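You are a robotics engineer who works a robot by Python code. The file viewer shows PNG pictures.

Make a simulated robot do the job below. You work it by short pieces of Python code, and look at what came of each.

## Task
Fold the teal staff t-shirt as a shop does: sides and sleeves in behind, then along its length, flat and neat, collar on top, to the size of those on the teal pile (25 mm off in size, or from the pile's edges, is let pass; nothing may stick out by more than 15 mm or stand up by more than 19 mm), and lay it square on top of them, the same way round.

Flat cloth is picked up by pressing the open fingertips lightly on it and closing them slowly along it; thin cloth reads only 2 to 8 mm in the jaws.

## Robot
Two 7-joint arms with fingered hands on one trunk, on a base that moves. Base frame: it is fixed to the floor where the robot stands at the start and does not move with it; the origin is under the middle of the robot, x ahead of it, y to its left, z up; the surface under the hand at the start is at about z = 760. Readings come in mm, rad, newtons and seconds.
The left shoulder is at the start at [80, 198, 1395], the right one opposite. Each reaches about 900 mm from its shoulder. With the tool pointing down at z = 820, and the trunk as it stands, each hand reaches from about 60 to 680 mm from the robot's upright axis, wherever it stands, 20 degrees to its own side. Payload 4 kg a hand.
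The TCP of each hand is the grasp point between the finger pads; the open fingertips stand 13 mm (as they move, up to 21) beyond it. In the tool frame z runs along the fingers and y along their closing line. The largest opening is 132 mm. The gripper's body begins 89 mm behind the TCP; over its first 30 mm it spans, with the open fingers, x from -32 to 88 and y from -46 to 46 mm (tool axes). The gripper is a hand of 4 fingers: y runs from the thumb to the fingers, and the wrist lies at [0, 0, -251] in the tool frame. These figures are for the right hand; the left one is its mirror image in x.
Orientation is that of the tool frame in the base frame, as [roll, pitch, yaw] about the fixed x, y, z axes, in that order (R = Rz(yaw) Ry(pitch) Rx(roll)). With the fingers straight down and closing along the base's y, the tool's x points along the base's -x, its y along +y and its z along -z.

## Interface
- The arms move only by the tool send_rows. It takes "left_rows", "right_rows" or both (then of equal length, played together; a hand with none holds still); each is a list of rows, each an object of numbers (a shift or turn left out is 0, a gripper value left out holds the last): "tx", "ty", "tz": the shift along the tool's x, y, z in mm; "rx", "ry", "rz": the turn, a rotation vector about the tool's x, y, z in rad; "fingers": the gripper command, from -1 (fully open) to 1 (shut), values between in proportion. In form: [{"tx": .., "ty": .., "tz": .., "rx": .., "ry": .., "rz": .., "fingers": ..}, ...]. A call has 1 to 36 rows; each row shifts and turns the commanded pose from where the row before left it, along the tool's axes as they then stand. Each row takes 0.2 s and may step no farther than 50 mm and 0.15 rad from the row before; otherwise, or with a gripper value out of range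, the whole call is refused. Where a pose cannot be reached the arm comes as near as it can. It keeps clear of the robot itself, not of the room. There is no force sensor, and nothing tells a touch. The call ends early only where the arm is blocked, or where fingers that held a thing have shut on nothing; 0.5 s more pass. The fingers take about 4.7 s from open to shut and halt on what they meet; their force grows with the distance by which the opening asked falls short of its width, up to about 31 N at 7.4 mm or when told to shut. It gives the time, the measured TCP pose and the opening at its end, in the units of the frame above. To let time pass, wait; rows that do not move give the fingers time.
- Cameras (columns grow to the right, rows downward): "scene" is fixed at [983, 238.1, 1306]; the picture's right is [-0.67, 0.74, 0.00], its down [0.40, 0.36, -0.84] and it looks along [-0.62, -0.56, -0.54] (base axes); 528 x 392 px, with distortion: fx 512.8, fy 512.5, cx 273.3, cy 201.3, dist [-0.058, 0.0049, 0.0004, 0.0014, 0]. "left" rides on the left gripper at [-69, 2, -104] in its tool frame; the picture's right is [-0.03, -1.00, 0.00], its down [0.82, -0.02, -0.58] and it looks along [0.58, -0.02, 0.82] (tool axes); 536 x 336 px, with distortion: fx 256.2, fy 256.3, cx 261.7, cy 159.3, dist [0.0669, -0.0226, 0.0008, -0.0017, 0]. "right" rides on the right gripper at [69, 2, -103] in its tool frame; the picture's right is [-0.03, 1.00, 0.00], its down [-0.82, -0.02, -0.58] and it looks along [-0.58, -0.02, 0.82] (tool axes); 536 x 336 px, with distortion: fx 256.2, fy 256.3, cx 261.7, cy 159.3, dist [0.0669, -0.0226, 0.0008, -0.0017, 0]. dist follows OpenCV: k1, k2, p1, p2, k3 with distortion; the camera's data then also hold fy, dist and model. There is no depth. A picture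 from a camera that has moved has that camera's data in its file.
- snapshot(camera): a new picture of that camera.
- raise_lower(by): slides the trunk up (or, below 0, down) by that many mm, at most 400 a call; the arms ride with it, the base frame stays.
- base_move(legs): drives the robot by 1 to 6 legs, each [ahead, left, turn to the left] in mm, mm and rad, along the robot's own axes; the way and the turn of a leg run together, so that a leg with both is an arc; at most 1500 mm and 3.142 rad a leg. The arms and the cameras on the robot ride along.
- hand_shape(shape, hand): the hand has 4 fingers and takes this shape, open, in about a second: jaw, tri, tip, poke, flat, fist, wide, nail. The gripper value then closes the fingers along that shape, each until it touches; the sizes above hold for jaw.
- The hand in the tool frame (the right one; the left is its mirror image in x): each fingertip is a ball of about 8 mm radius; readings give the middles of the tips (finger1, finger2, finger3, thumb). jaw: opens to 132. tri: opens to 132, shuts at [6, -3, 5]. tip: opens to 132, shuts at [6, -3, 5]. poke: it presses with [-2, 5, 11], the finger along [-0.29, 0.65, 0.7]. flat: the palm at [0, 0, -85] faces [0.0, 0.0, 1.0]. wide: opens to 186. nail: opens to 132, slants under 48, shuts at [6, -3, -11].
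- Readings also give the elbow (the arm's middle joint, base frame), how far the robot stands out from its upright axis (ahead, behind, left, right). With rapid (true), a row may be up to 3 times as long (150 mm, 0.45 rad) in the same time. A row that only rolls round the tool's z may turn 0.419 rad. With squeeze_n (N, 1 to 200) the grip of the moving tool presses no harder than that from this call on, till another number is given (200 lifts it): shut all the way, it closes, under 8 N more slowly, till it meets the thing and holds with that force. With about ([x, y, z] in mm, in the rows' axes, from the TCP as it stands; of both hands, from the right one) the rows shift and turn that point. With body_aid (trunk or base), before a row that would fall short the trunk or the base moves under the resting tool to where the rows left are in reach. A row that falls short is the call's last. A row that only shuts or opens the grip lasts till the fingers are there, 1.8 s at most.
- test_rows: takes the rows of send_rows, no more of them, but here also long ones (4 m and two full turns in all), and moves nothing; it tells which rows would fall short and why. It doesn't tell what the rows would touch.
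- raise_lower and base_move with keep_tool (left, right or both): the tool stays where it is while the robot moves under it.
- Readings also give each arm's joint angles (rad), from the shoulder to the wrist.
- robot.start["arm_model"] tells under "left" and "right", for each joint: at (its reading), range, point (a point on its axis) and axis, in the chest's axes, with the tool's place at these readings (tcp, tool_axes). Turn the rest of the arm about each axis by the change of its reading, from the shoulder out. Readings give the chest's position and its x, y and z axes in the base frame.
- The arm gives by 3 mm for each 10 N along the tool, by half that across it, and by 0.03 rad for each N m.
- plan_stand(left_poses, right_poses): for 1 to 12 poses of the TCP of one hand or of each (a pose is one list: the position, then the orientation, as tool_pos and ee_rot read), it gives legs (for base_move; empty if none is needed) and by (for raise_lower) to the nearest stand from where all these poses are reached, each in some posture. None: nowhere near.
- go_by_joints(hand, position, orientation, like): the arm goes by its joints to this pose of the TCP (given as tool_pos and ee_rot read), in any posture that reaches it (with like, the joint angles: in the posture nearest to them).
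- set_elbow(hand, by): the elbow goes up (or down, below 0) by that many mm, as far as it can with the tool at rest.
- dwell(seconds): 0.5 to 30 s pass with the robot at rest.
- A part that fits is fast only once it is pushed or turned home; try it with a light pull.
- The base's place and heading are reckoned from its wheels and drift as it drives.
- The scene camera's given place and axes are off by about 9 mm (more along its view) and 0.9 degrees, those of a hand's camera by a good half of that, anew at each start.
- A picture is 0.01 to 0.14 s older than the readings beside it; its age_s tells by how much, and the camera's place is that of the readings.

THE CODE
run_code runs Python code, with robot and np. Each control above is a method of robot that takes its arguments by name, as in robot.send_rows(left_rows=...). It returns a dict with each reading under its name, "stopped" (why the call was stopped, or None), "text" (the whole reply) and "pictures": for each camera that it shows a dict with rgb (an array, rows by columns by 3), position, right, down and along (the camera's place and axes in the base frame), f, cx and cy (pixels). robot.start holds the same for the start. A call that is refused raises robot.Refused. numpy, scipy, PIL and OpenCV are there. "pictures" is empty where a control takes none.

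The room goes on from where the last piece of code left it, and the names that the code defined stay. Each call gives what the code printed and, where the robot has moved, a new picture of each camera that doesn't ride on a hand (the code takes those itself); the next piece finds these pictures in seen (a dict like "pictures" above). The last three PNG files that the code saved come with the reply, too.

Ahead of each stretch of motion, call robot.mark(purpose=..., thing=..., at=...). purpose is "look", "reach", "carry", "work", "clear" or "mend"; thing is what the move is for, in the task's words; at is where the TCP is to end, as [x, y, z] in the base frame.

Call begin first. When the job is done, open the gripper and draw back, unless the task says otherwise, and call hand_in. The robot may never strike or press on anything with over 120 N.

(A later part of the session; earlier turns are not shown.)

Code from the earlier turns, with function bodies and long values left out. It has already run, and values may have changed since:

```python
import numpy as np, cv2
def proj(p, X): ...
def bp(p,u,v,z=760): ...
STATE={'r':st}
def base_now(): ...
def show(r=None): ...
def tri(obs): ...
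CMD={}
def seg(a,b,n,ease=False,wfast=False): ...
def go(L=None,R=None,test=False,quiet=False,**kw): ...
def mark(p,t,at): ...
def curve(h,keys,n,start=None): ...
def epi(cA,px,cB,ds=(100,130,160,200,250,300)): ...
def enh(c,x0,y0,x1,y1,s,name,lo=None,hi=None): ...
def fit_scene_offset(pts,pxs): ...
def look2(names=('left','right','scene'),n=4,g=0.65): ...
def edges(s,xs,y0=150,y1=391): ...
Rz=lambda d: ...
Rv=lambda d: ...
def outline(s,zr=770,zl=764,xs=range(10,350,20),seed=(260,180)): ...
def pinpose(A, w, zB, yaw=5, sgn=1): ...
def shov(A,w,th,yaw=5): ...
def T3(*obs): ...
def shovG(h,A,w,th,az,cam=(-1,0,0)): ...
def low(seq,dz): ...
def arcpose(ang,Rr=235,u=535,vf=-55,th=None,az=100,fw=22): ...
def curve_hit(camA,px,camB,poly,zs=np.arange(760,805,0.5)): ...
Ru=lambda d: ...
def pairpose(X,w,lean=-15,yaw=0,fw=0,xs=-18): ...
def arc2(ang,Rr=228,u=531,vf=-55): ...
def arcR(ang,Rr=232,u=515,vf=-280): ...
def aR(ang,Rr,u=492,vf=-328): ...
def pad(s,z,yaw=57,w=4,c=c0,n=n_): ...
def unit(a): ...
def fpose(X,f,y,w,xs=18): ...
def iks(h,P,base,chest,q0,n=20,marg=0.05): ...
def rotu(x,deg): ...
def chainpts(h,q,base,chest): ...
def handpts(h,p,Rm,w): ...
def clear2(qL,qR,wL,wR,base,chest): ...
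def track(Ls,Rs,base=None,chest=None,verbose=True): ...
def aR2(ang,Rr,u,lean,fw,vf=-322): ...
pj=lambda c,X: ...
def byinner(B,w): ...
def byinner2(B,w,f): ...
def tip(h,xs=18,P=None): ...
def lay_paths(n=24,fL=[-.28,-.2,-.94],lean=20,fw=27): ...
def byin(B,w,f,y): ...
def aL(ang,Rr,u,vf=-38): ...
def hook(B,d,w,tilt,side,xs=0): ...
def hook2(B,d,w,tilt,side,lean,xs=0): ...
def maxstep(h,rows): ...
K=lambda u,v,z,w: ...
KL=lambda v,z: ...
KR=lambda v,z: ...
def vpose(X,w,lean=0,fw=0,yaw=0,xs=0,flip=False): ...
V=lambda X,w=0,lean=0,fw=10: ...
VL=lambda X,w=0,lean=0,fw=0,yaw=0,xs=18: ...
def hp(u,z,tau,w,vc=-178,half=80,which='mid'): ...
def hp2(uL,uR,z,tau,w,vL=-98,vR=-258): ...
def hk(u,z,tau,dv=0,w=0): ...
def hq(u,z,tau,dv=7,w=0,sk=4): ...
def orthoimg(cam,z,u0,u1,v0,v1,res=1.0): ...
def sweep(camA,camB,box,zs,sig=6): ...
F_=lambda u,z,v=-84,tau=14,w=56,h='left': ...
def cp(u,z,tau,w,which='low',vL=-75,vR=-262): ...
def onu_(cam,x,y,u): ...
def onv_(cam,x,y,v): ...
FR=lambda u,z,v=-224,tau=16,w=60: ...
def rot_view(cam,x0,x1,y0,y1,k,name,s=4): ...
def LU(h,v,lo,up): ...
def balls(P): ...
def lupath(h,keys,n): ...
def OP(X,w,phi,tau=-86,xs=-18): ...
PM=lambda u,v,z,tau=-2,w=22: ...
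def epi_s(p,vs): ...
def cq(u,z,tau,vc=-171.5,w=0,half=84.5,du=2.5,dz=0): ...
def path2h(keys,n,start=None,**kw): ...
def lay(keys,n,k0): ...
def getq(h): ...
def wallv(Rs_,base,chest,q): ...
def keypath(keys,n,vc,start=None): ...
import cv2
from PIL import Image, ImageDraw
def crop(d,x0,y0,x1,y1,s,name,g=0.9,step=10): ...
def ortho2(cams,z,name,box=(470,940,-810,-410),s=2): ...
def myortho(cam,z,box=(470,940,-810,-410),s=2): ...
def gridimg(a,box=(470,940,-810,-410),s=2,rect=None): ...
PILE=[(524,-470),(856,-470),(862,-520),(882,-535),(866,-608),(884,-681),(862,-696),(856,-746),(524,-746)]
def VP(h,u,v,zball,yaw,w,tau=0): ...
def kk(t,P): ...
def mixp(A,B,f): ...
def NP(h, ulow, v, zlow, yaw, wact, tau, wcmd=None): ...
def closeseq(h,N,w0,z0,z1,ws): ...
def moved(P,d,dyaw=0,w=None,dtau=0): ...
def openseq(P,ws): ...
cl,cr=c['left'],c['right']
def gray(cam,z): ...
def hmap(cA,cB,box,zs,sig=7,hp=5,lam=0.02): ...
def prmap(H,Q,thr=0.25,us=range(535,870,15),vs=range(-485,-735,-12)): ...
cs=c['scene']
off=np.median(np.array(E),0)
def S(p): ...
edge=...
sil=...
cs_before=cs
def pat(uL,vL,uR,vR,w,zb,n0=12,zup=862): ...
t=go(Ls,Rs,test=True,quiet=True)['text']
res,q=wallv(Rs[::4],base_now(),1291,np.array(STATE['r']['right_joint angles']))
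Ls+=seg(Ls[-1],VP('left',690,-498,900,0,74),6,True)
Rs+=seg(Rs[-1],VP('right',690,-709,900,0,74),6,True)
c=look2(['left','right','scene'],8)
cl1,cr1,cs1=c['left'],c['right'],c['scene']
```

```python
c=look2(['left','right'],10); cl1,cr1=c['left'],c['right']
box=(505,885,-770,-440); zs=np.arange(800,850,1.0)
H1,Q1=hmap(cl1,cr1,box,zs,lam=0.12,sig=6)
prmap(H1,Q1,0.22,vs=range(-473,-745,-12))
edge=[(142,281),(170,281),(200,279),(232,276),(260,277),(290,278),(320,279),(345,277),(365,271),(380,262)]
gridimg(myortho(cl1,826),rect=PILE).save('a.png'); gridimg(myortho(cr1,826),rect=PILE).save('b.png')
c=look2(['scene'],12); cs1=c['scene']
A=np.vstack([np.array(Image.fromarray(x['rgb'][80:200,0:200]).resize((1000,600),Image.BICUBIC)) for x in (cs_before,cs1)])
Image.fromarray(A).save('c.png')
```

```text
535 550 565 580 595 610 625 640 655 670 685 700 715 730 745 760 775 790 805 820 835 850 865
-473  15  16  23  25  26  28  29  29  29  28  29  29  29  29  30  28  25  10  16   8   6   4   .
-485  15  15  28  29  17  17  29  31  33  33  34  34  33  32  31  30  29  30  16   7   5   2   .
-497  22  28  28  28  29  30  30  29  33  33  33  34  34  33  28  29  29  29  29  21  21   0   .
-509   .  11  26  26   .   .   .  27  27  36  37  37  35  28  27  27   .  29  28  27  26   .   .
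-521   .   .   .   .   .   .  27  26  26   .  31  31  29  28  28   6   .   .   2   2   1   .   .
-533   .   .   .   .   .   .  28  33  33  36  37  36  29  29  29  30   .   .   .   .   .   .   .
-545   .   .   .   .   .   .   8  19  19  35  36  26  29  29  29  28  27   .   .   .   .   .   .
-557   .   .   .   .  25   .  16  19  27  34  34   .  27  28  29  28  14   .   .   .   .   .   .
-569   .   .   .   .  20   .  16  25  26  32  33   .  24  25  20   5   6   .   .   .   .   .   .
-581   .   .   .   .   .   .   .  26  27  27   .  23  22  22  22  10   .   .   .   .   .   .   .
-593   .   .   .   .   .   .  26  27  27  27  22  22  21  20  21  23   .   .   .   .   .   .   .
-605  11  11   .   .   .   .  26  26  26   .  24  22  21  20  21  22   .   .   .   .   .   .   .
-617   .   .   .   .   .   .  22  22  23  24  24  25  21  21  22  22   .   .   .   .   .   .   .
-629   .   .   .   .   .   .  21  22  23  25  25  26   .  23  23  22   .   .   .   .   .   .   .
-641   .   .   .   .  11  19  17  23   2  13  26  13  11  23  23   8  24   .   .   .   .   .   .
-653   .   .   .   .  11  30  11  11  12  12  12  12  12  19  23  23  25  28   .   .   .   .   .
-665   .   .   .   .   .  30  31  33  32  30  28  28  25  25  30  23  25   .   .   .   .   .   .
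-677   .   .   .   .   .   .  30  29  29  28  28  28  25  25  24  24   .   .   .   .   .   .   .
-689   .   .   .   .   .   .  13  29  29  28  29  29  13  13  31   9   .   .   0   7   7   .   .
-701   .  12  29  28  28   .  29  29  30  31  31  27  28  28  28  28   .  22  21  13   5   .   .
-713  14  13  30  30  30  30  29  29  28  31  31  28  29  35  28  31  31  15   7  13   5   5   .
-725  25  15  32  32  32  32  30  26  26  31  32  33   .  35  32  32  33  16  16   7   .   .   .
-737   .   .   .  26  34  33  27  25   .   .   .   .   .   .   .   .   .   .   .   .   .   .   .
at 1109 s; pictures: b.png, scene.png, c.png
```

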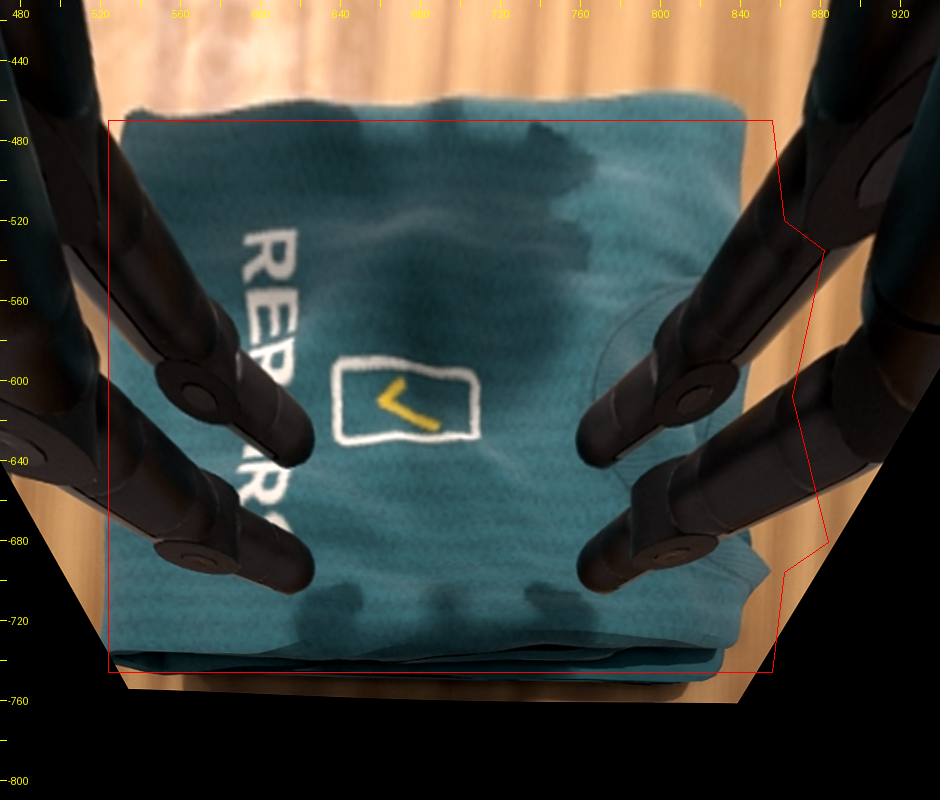

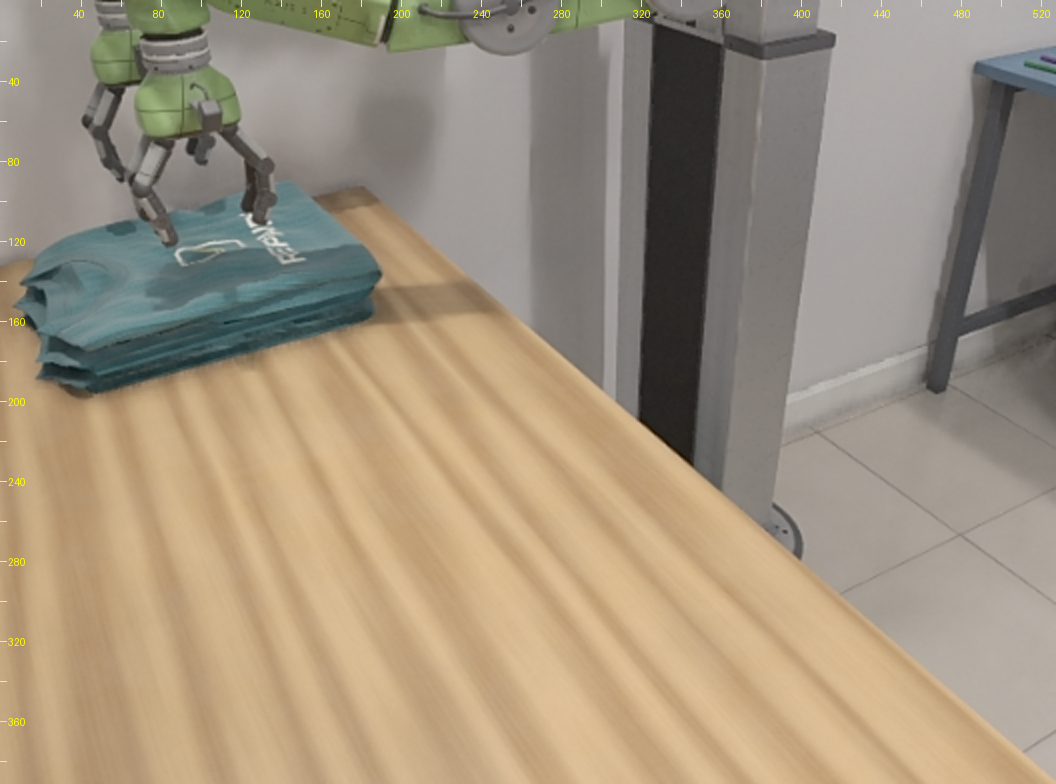

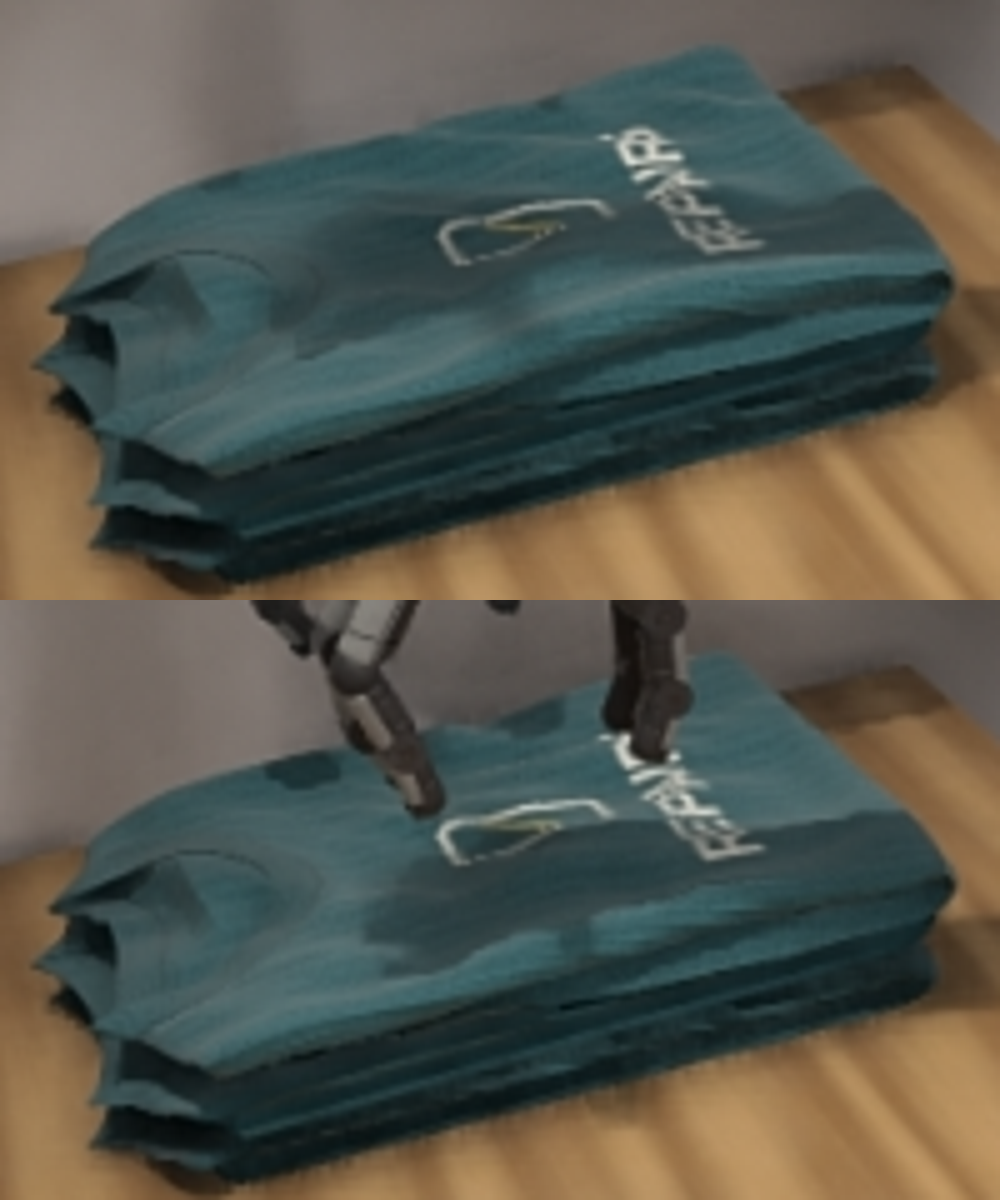

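```python
mark('work','teal staff t-shirt',[735,-615,823])
Ls=curve('left',[kk(1,VP('left',729,-524,858,0,74))],7); Rs=curve('right',[kk(1,VP('right',738,-706,858,0,66))],7)
Ls+=seg(Ls[-1],VP('left',729,-524,818,0,74),7,True); Rs+=seg(Rs[-1],VP('right',738,-706,817,0,66),7,True)
Ls+=[Ls[-1]]*3; Rs+=[Rs[-1]]*3
t=go(Ls,Rs,test=True,quiet=True)['text']
if 'every row' in t:
    r=go(Ls,Rs)
    c=look2(['left','right','scene'],4)
    cl1,cr1,cs1=c['left'],c['right'],c['scene']
    enh(cs1,0,60,210,210,5,'a.png')
    enh(cl1,0,0,536,336,2,'b.png'); enh(cr1,0,0,536,336,2,'c.png')
else: print(t)
```

```text
every row is in reach
left fingertips at the last pose, as now bent (base frame): [[504.0, -686.0, 818.0], [493.0, -721.0, 818.0], [579.0, -748.0, 818.0], [590.0, -712.0, 818.0]]
right fingertips at the last pose, as now bent (base frame): [[447.0, -898.0, 816.0], [458.0, -863.0, 816.0], [544.0, -890.0, 816.0], [533.0, -924.0, 816.0]]
t 1113.0 stopped None base [ 139.7 -516.7   -0.7] chest 1290.3
  left [ 731.3 -524.   824.8] z [   0.   -0. -100.] y [-100.    0.   -0.] w 74.8 tips [[-17.9, 45.1, 6.2], [17.4, 45.2, 4.9], [17.7, -45.9, 5.5], [-18.0, -44.9, 6.4]] q [-0.377, 0.454, 0.6, 0.6, 2.464, 2.028, -0.295]
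  right [ 739.4 -706.2  823.1] z [   0.   -0. -100.] y [-100.    0.   -0.] w 66.0 tips [[17.6, 40.2, 5.0], [-18.2, 41.6, 5.0], [-17.3, -40.9, 5.3], [19.6, -40.5, 5.4]] q [-0.024, 0.269, 0.782, 0.637, 2.435, 2.077, -0.682]
   err left [ 2.3 -0.   1.8] [-0.1 -0.  -0.1]
   err right [ 1.4 -0.2  1.1] [-0.1 -0.1 -0.2]
at 1113 s; pictures: scene, a.png, b.png, c.png
```

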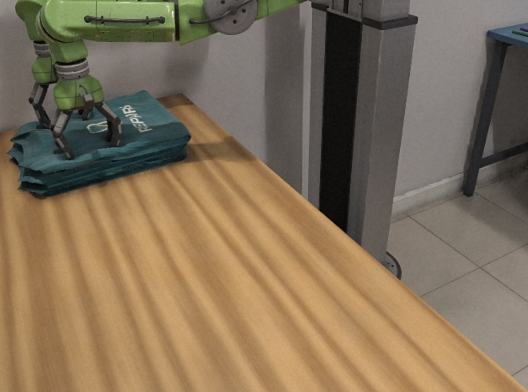

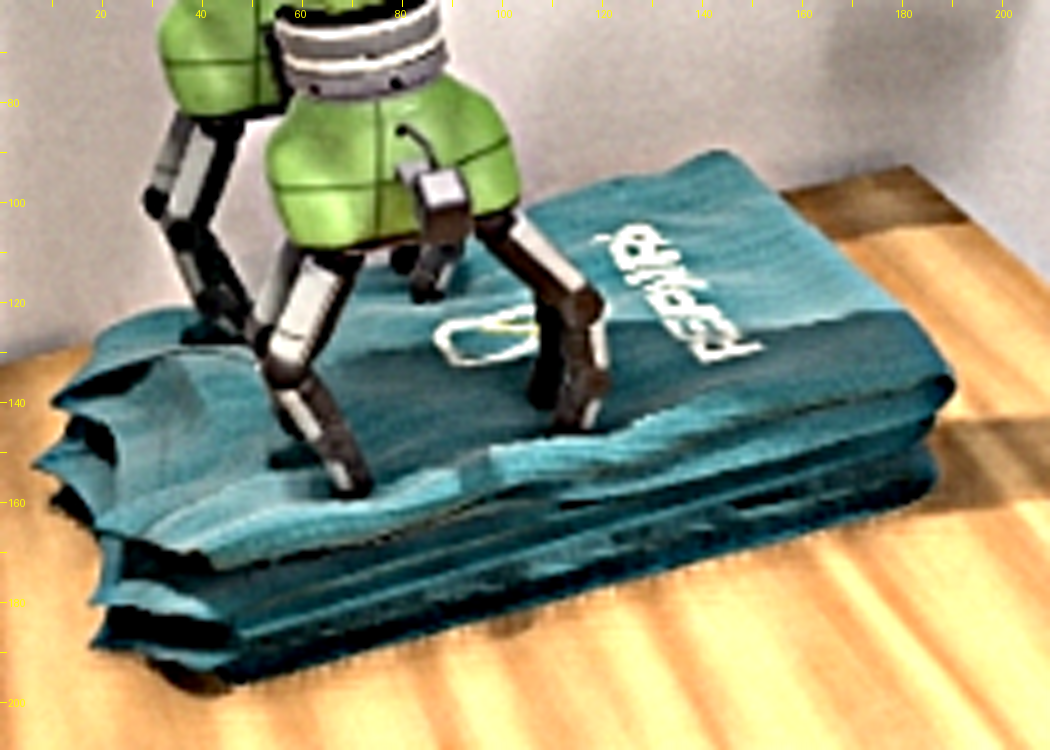

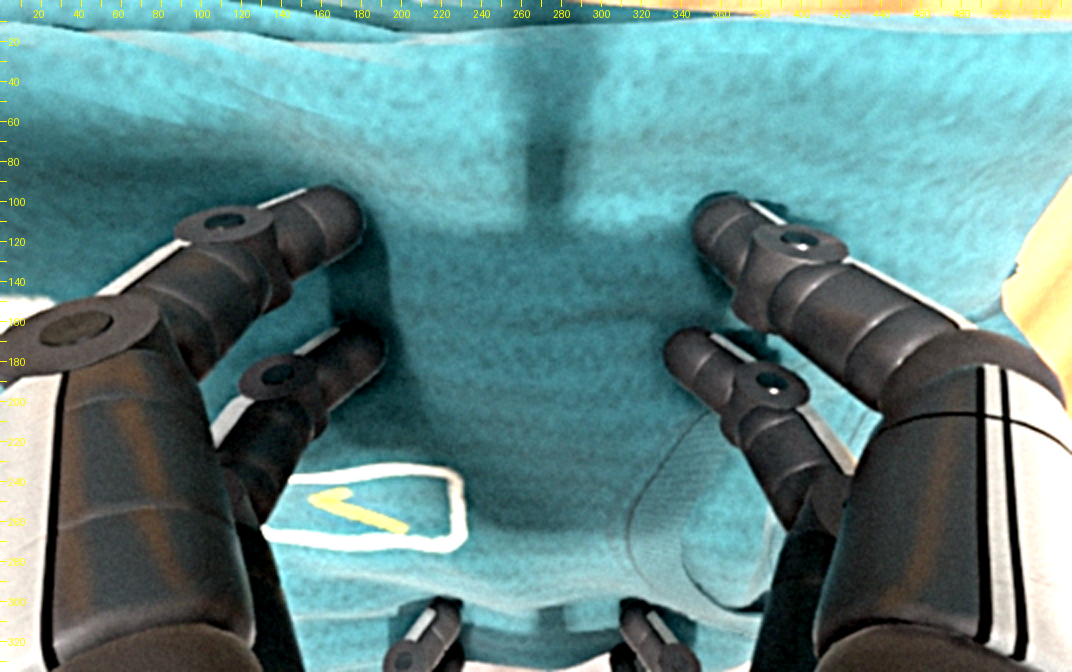

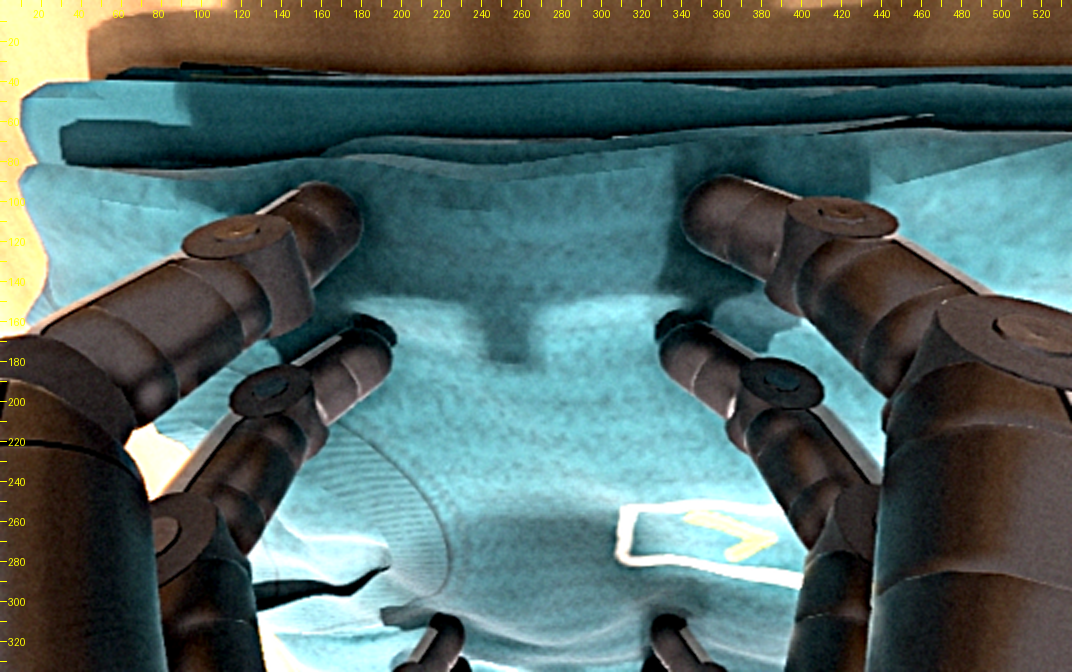

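```python
mark('clear','teal staff t-shirt',[695,-608,1025])
Ls=seg(CMD['left'],VP('left',729,-524,860,0,74),6,False); Rs=seg(CMD['right'],VP('right',738,-706,860,0,66),6,False)
Ls+=seg(Ls[-1],VP('left',695,-512,1020,0,130),11,False); Rs+=seg(Rs[-1],VP('right',695,-700,1020,0,130),11,False)
t=go(Ls,Rs,test=True,quiet=True)['text']
if 'every row' in t:
    r=go(Ls,Rs)
    c=look2(['left','right','scene'],10)
    cl,cr,cs=c['left'],c['right'],c['scene']
    enh(cs,0,60,210,210,5,'c.png')
    gridimg(myortho(cl,824),rect=PILE).save('a.png'); gridimg(myortho(cr,824),rect=PILE).save('b.png')
    box=(505,885,-770,-440); zs=np.arange(800,850,1.0)
    H,Q=hmap(cl,cr,box,zs,lam=0.12); prmap(H,Q,vs=range(-473,-745,-12))
else: print(t)
```

```text
every row is in reach
left fingertips at the last pose, as now bent (base frame): [[475.0, -665.0, 1018.0], [465.0, -699.0, 1019.0], [551.0, -726.0, 1019.0], [561.0, -691.0, 1018.0]]
right fingertips at the last pose, as now bent (base frame): [[411.0, -881.0, 1019.0], [422.0, -846.0, 1019.0], [500.0, -871.0, 1019.0], [489.0, -906.0, 1018.0]]
t 1116.9 stopped None base [ 139.7 -516.7   -0.7] chest 1292.4
  left [ 697.1 -511.3 1023.8] z [   0.    0. -100.] y [-100.    0.   -0.] w 128.2 tips [[-18.2, 73.0, 6.1], [17.9, 72.3, 5.5], [18.7, -73.3, 4.6], [-19.5, -73.0, 4.9]] q [-0.38, 0.305, 1.337, 0.363, 2.011, 2.676, -0.745]
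  right [ 696.  -700.6 1024.2] z [   0.   -0. -100.] y [-100.    0.   -0.] w 128.5 tips [[17.5, 73.3, 5.5], [-17.5, 72.4, 6.4], [-18.6, -73.0, 5.4], [18.8, -72.7, 5.4]] q [-0.038, 0.103, 1.527, 0.407, 1.93, 2.768, -1.176]
   err left [ 2.1  0.7 -1.2] [ 0.1 -0.1 -0.2]
   err right [ 1.  -0.6 -0.8] [-0.1 -0.1 -0.1]
     535 550 565 580 595 610 625 640 655 670 685 700 715 730 745 760 775 790 805 820 835 850 865
-473  26  27  27  29  31  32  33  26  26  26  25  25  26  31  31  29  28  30  31  30  28   .   .
-485  28  28  28  29  31  33  34  35  34  33  33  33  33  32  30  27  27  28  29  29  27   .   .
-497  28  28  28  28  29  31  32  32  32  30  30  30  30  28  26  25  26  27  27  27  24   .   .
-509  28  28  26  26  27  28  28  28  27  28  28  29  28  27  26  26  27  27  27  26  23   .   .
-521  27  26  25  25  26  27  28  28  28  28  28  29  29  28  27  27  28  27  26  24  21  20   .
-533  26  25  24  25  27  27  28  30  30  30  30  29  28  28  27  27  26  26  24  22  20  19   .
-545  25  24  23  24  27  28  29  31  33  33  32  28  27  27  28  27  26  25  22  20  15  15  13
-557  23  20  20  20   .   .  30  31  33  33  32  28  26  26  28  28  26  22  20  14  14  15   .
-569  21  18  18  19  23  24  30  32  32  32   .  25  23  24  27  28  27  21  17  14  14  15   .
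-581  20  18  17  19  22  24  26  32   .  23  22  22  22  22  24  26  26  20  17  15  11   8   .
-593  20  18  18  21  25  26  26  26  24  23  22  21  21  20  22  24  24  20  17  13  10   0   .
-605  20  18  18  23  26  26  25  24  24  22  22  21  20  20  21  22  23  21  21  21  10   0   .
-617  20  18  18  22  24  23  22  21  22  23  23  23  21  21  21  22  25  27  26  25   9   0   .
-629  21  19  19  21  23  23  22  22  23  25  25  26  23  22  22  23  25  27  28  28  17   1   .
-641  23  22  20  22  23  24  24  23  24  25  25  26  26  24  23  23  25  28  28  28  21  12   .
-653  25  25  24  25  27  28  28  26  25  24  24  25  26  25  23  23  24  28  28  28  21  14   .
-665  27  26  25  26  27  29  29  28  26  23  22  22  24  25  23  22  23  26  27  28   .  16   .
-677  27  26  25  25  26  26  26  26  26  23  20  20  23  23  22  21  22  25  25  24  20  16   .
-689  28  26  25  25  26  25  25  24  22  21  20  19  21  22  22  21  22  24  24  23  21  15   .
-701  29  28  27  26  27  27  28  28  35  34   .  21  22  22  22  22  23  24  25  23  21   .   .
-713  31  31  29  29  29  30  30  30  29  29  28  26  25  25  25  25  25  26  26  23  21   .   .
-725  33  32  31  31  32  31  31  31  29  29  28  26  26  13  15  15  28  27  25  24   8   .   .
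-737   .  33  31  32  32  32   .   .   .   .   7   .   .   .   .   .   .   .   .   .   .   .   .
at 1117 s; pictures: scene, c.png, a.png, b.png
```

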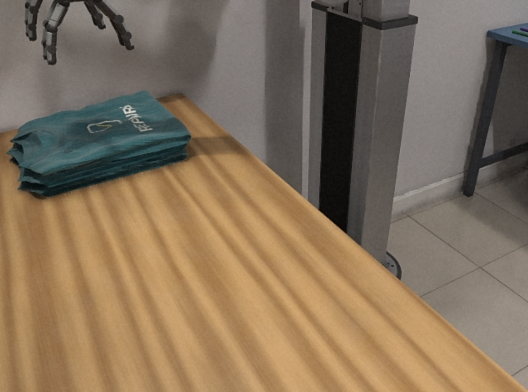

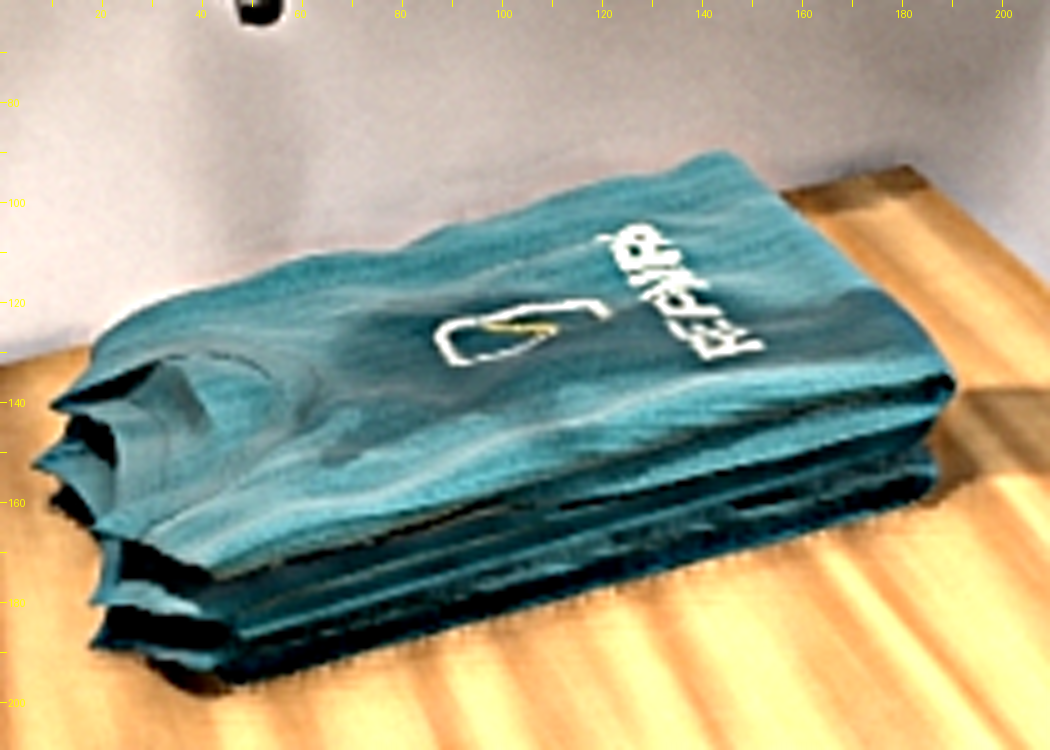

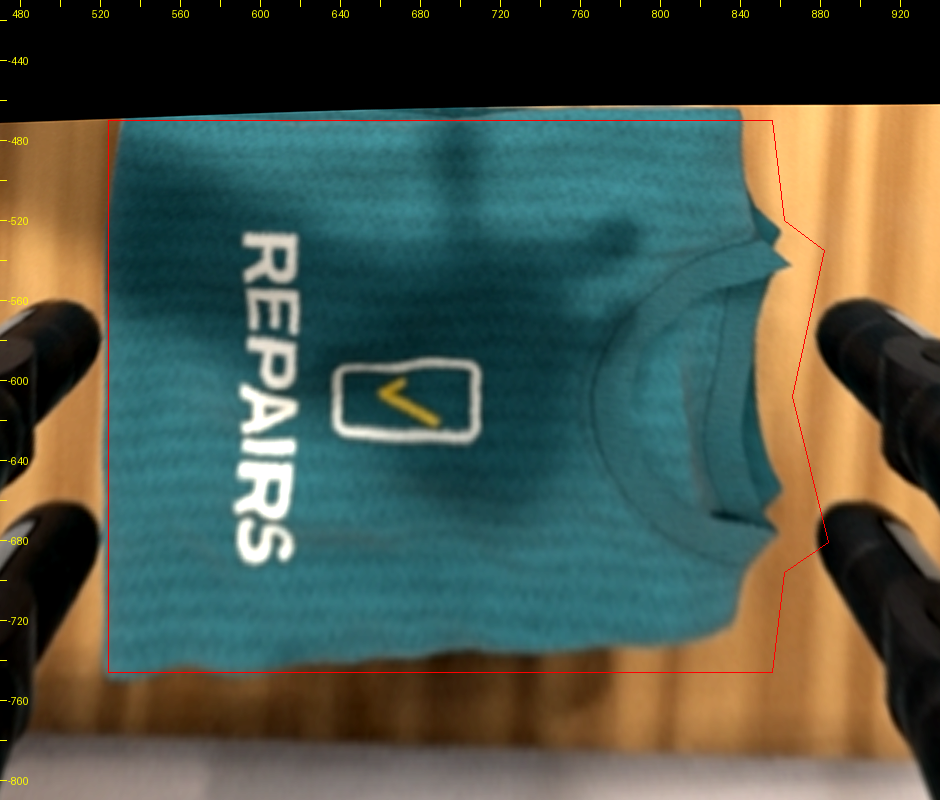

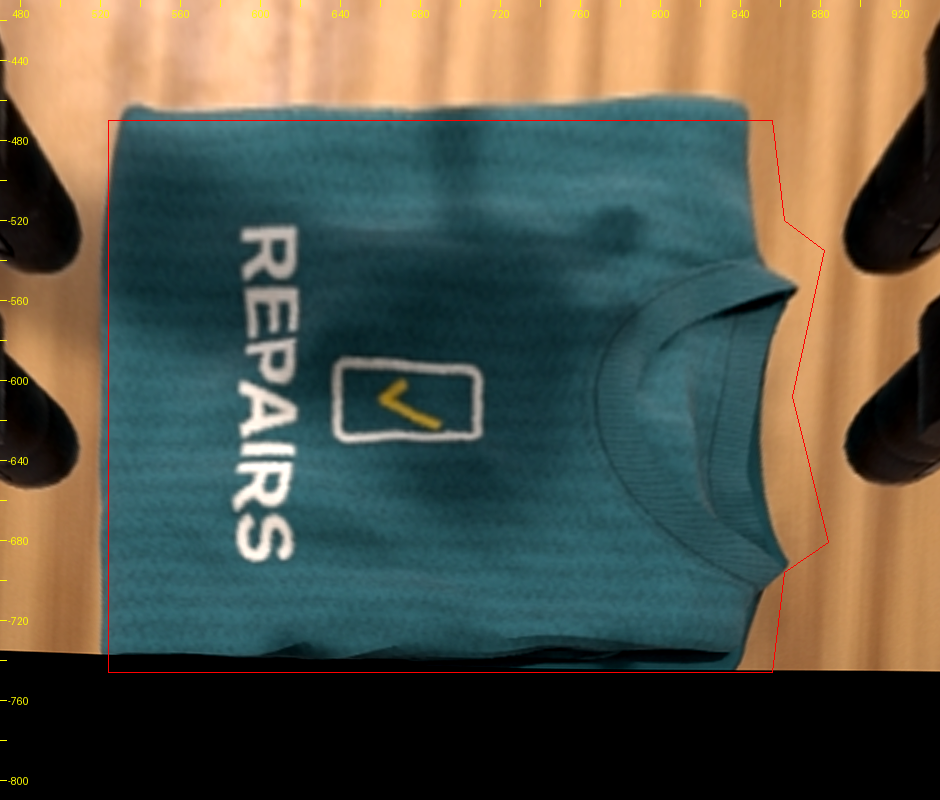

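```python
def pix(cam,P): return tuple(np.array(proj(cam,np.array(P,float)))[:2])
def back(cam,u,v,z0,z): return np.round(bp(cam,*pix(cam,(u,v,z0)),z))
print('shirt necks',tri([(cl,pix(cl,(865,-542,824))),(cr,pix(cr,(868,-554,824)))]),tri([(cl,pix(cl,(858,-675,824))),(cr,pix(cr,(864,-692,824)))]))
print('pile necks',back(cl,860,-526,824,786),back(cl,860,-655,824,786))
print('fold',back(cl,531,-472,824,818),back(cl,523,-530,824,814),back(cl,521,-620,824,814),back(cr,521,-700,824,816),back(cl,522,-748,824,824))
print('left',back(cr,560,-465,824,827),back(cr,700,-463,824,829),back(cl,838,-465,824,822))
print('right',back(cl,530,-749,824,830),back(cr,700,-737,824,824),back(cr,835,-732,824,818))
good=(Q>0.3); Hh=H[good]; Hh=Hh[Hh>808]
print('top median',np.median(Hh),'p99',np.percentile(Hh,99),'max',Hh.max())
c2=look2(['scene'],8)['scene']
print('scene change',np.abs(cv2.GaussianBlur(c2['rgb'].astype(np.float32),(0,0),1)-cv2.GaussianBlur(cs['rgb'].astype(np.float32),(0,0),1))[80:200,:200].max())
show()
```

```text
shirt necks (array([ 873.3, -546.1,  812.1]), [1.4, 1.4]) (array([ 869.9, -688.4,  807.9]), [2.8, 2.8])
pile necks [ 881. -536.  786.] [ 881. -682.  786.]
fold [ 528. -473.  818.] [ 517. -533.  814.] [ 515. -626.  814.] [ 516. -698.  816.] [ 522. -748.  824.]
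left [ 561. -468.  827.] [ 700. -468.  829.] [ 839. -465.  822.]
right [ 533. -743.  830.] [ 700. -737.  824.] [ 838. -731.  818.]
top median 825.0 p99 834.0 max 835.0
scene change 1.7953949
t 1116.9 stopped None base [ 139.7 -516.7   -0.7] chest 1292.4
  left [ 697.1 -511.3 1023.8] z [   0.    0. -100.] y [-100.    0.   -0.] w 128.2 tips [[-18.2, 73.0, 6.1], [17.9, 72.3, 5.5], [18.7, -73.3, 4.6], [-19.5, -73.0, 4.9]] q [-0.38, 0.305, 1.337, 0.363, 2.011, 2.676, -0.745]
  right [ 696.  -700.6 1024.2] z [   0.   -0. -100.] y [-100.    0.   -0.] w 128.5 tips [[17.5, 73.3, 5.5], [-17.5, 72.4, 6.4], [-18.6, -73.0, 5.4], [18.8, -72.7, 5.4]] q [-0.038, 0.103, 1.527, 0.407, 1.93, 2.768, -1.176]
at 1117 s; pictures: scene.png
```

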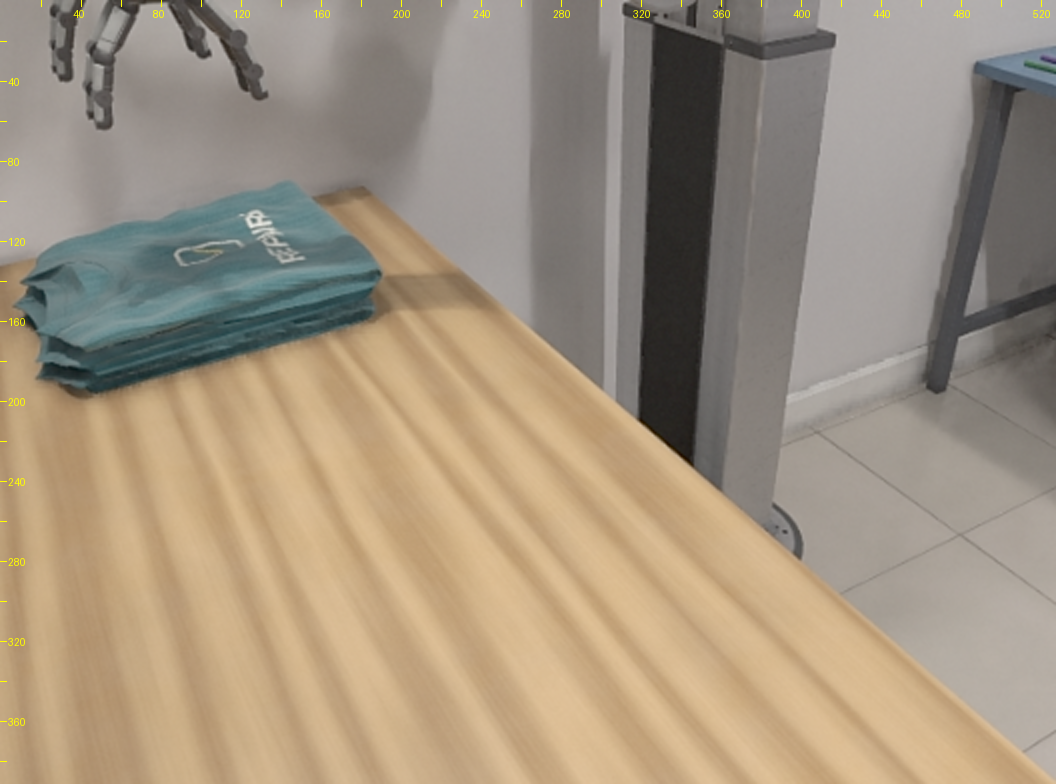

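Request:
hand_in()

```text
Handed in.
```

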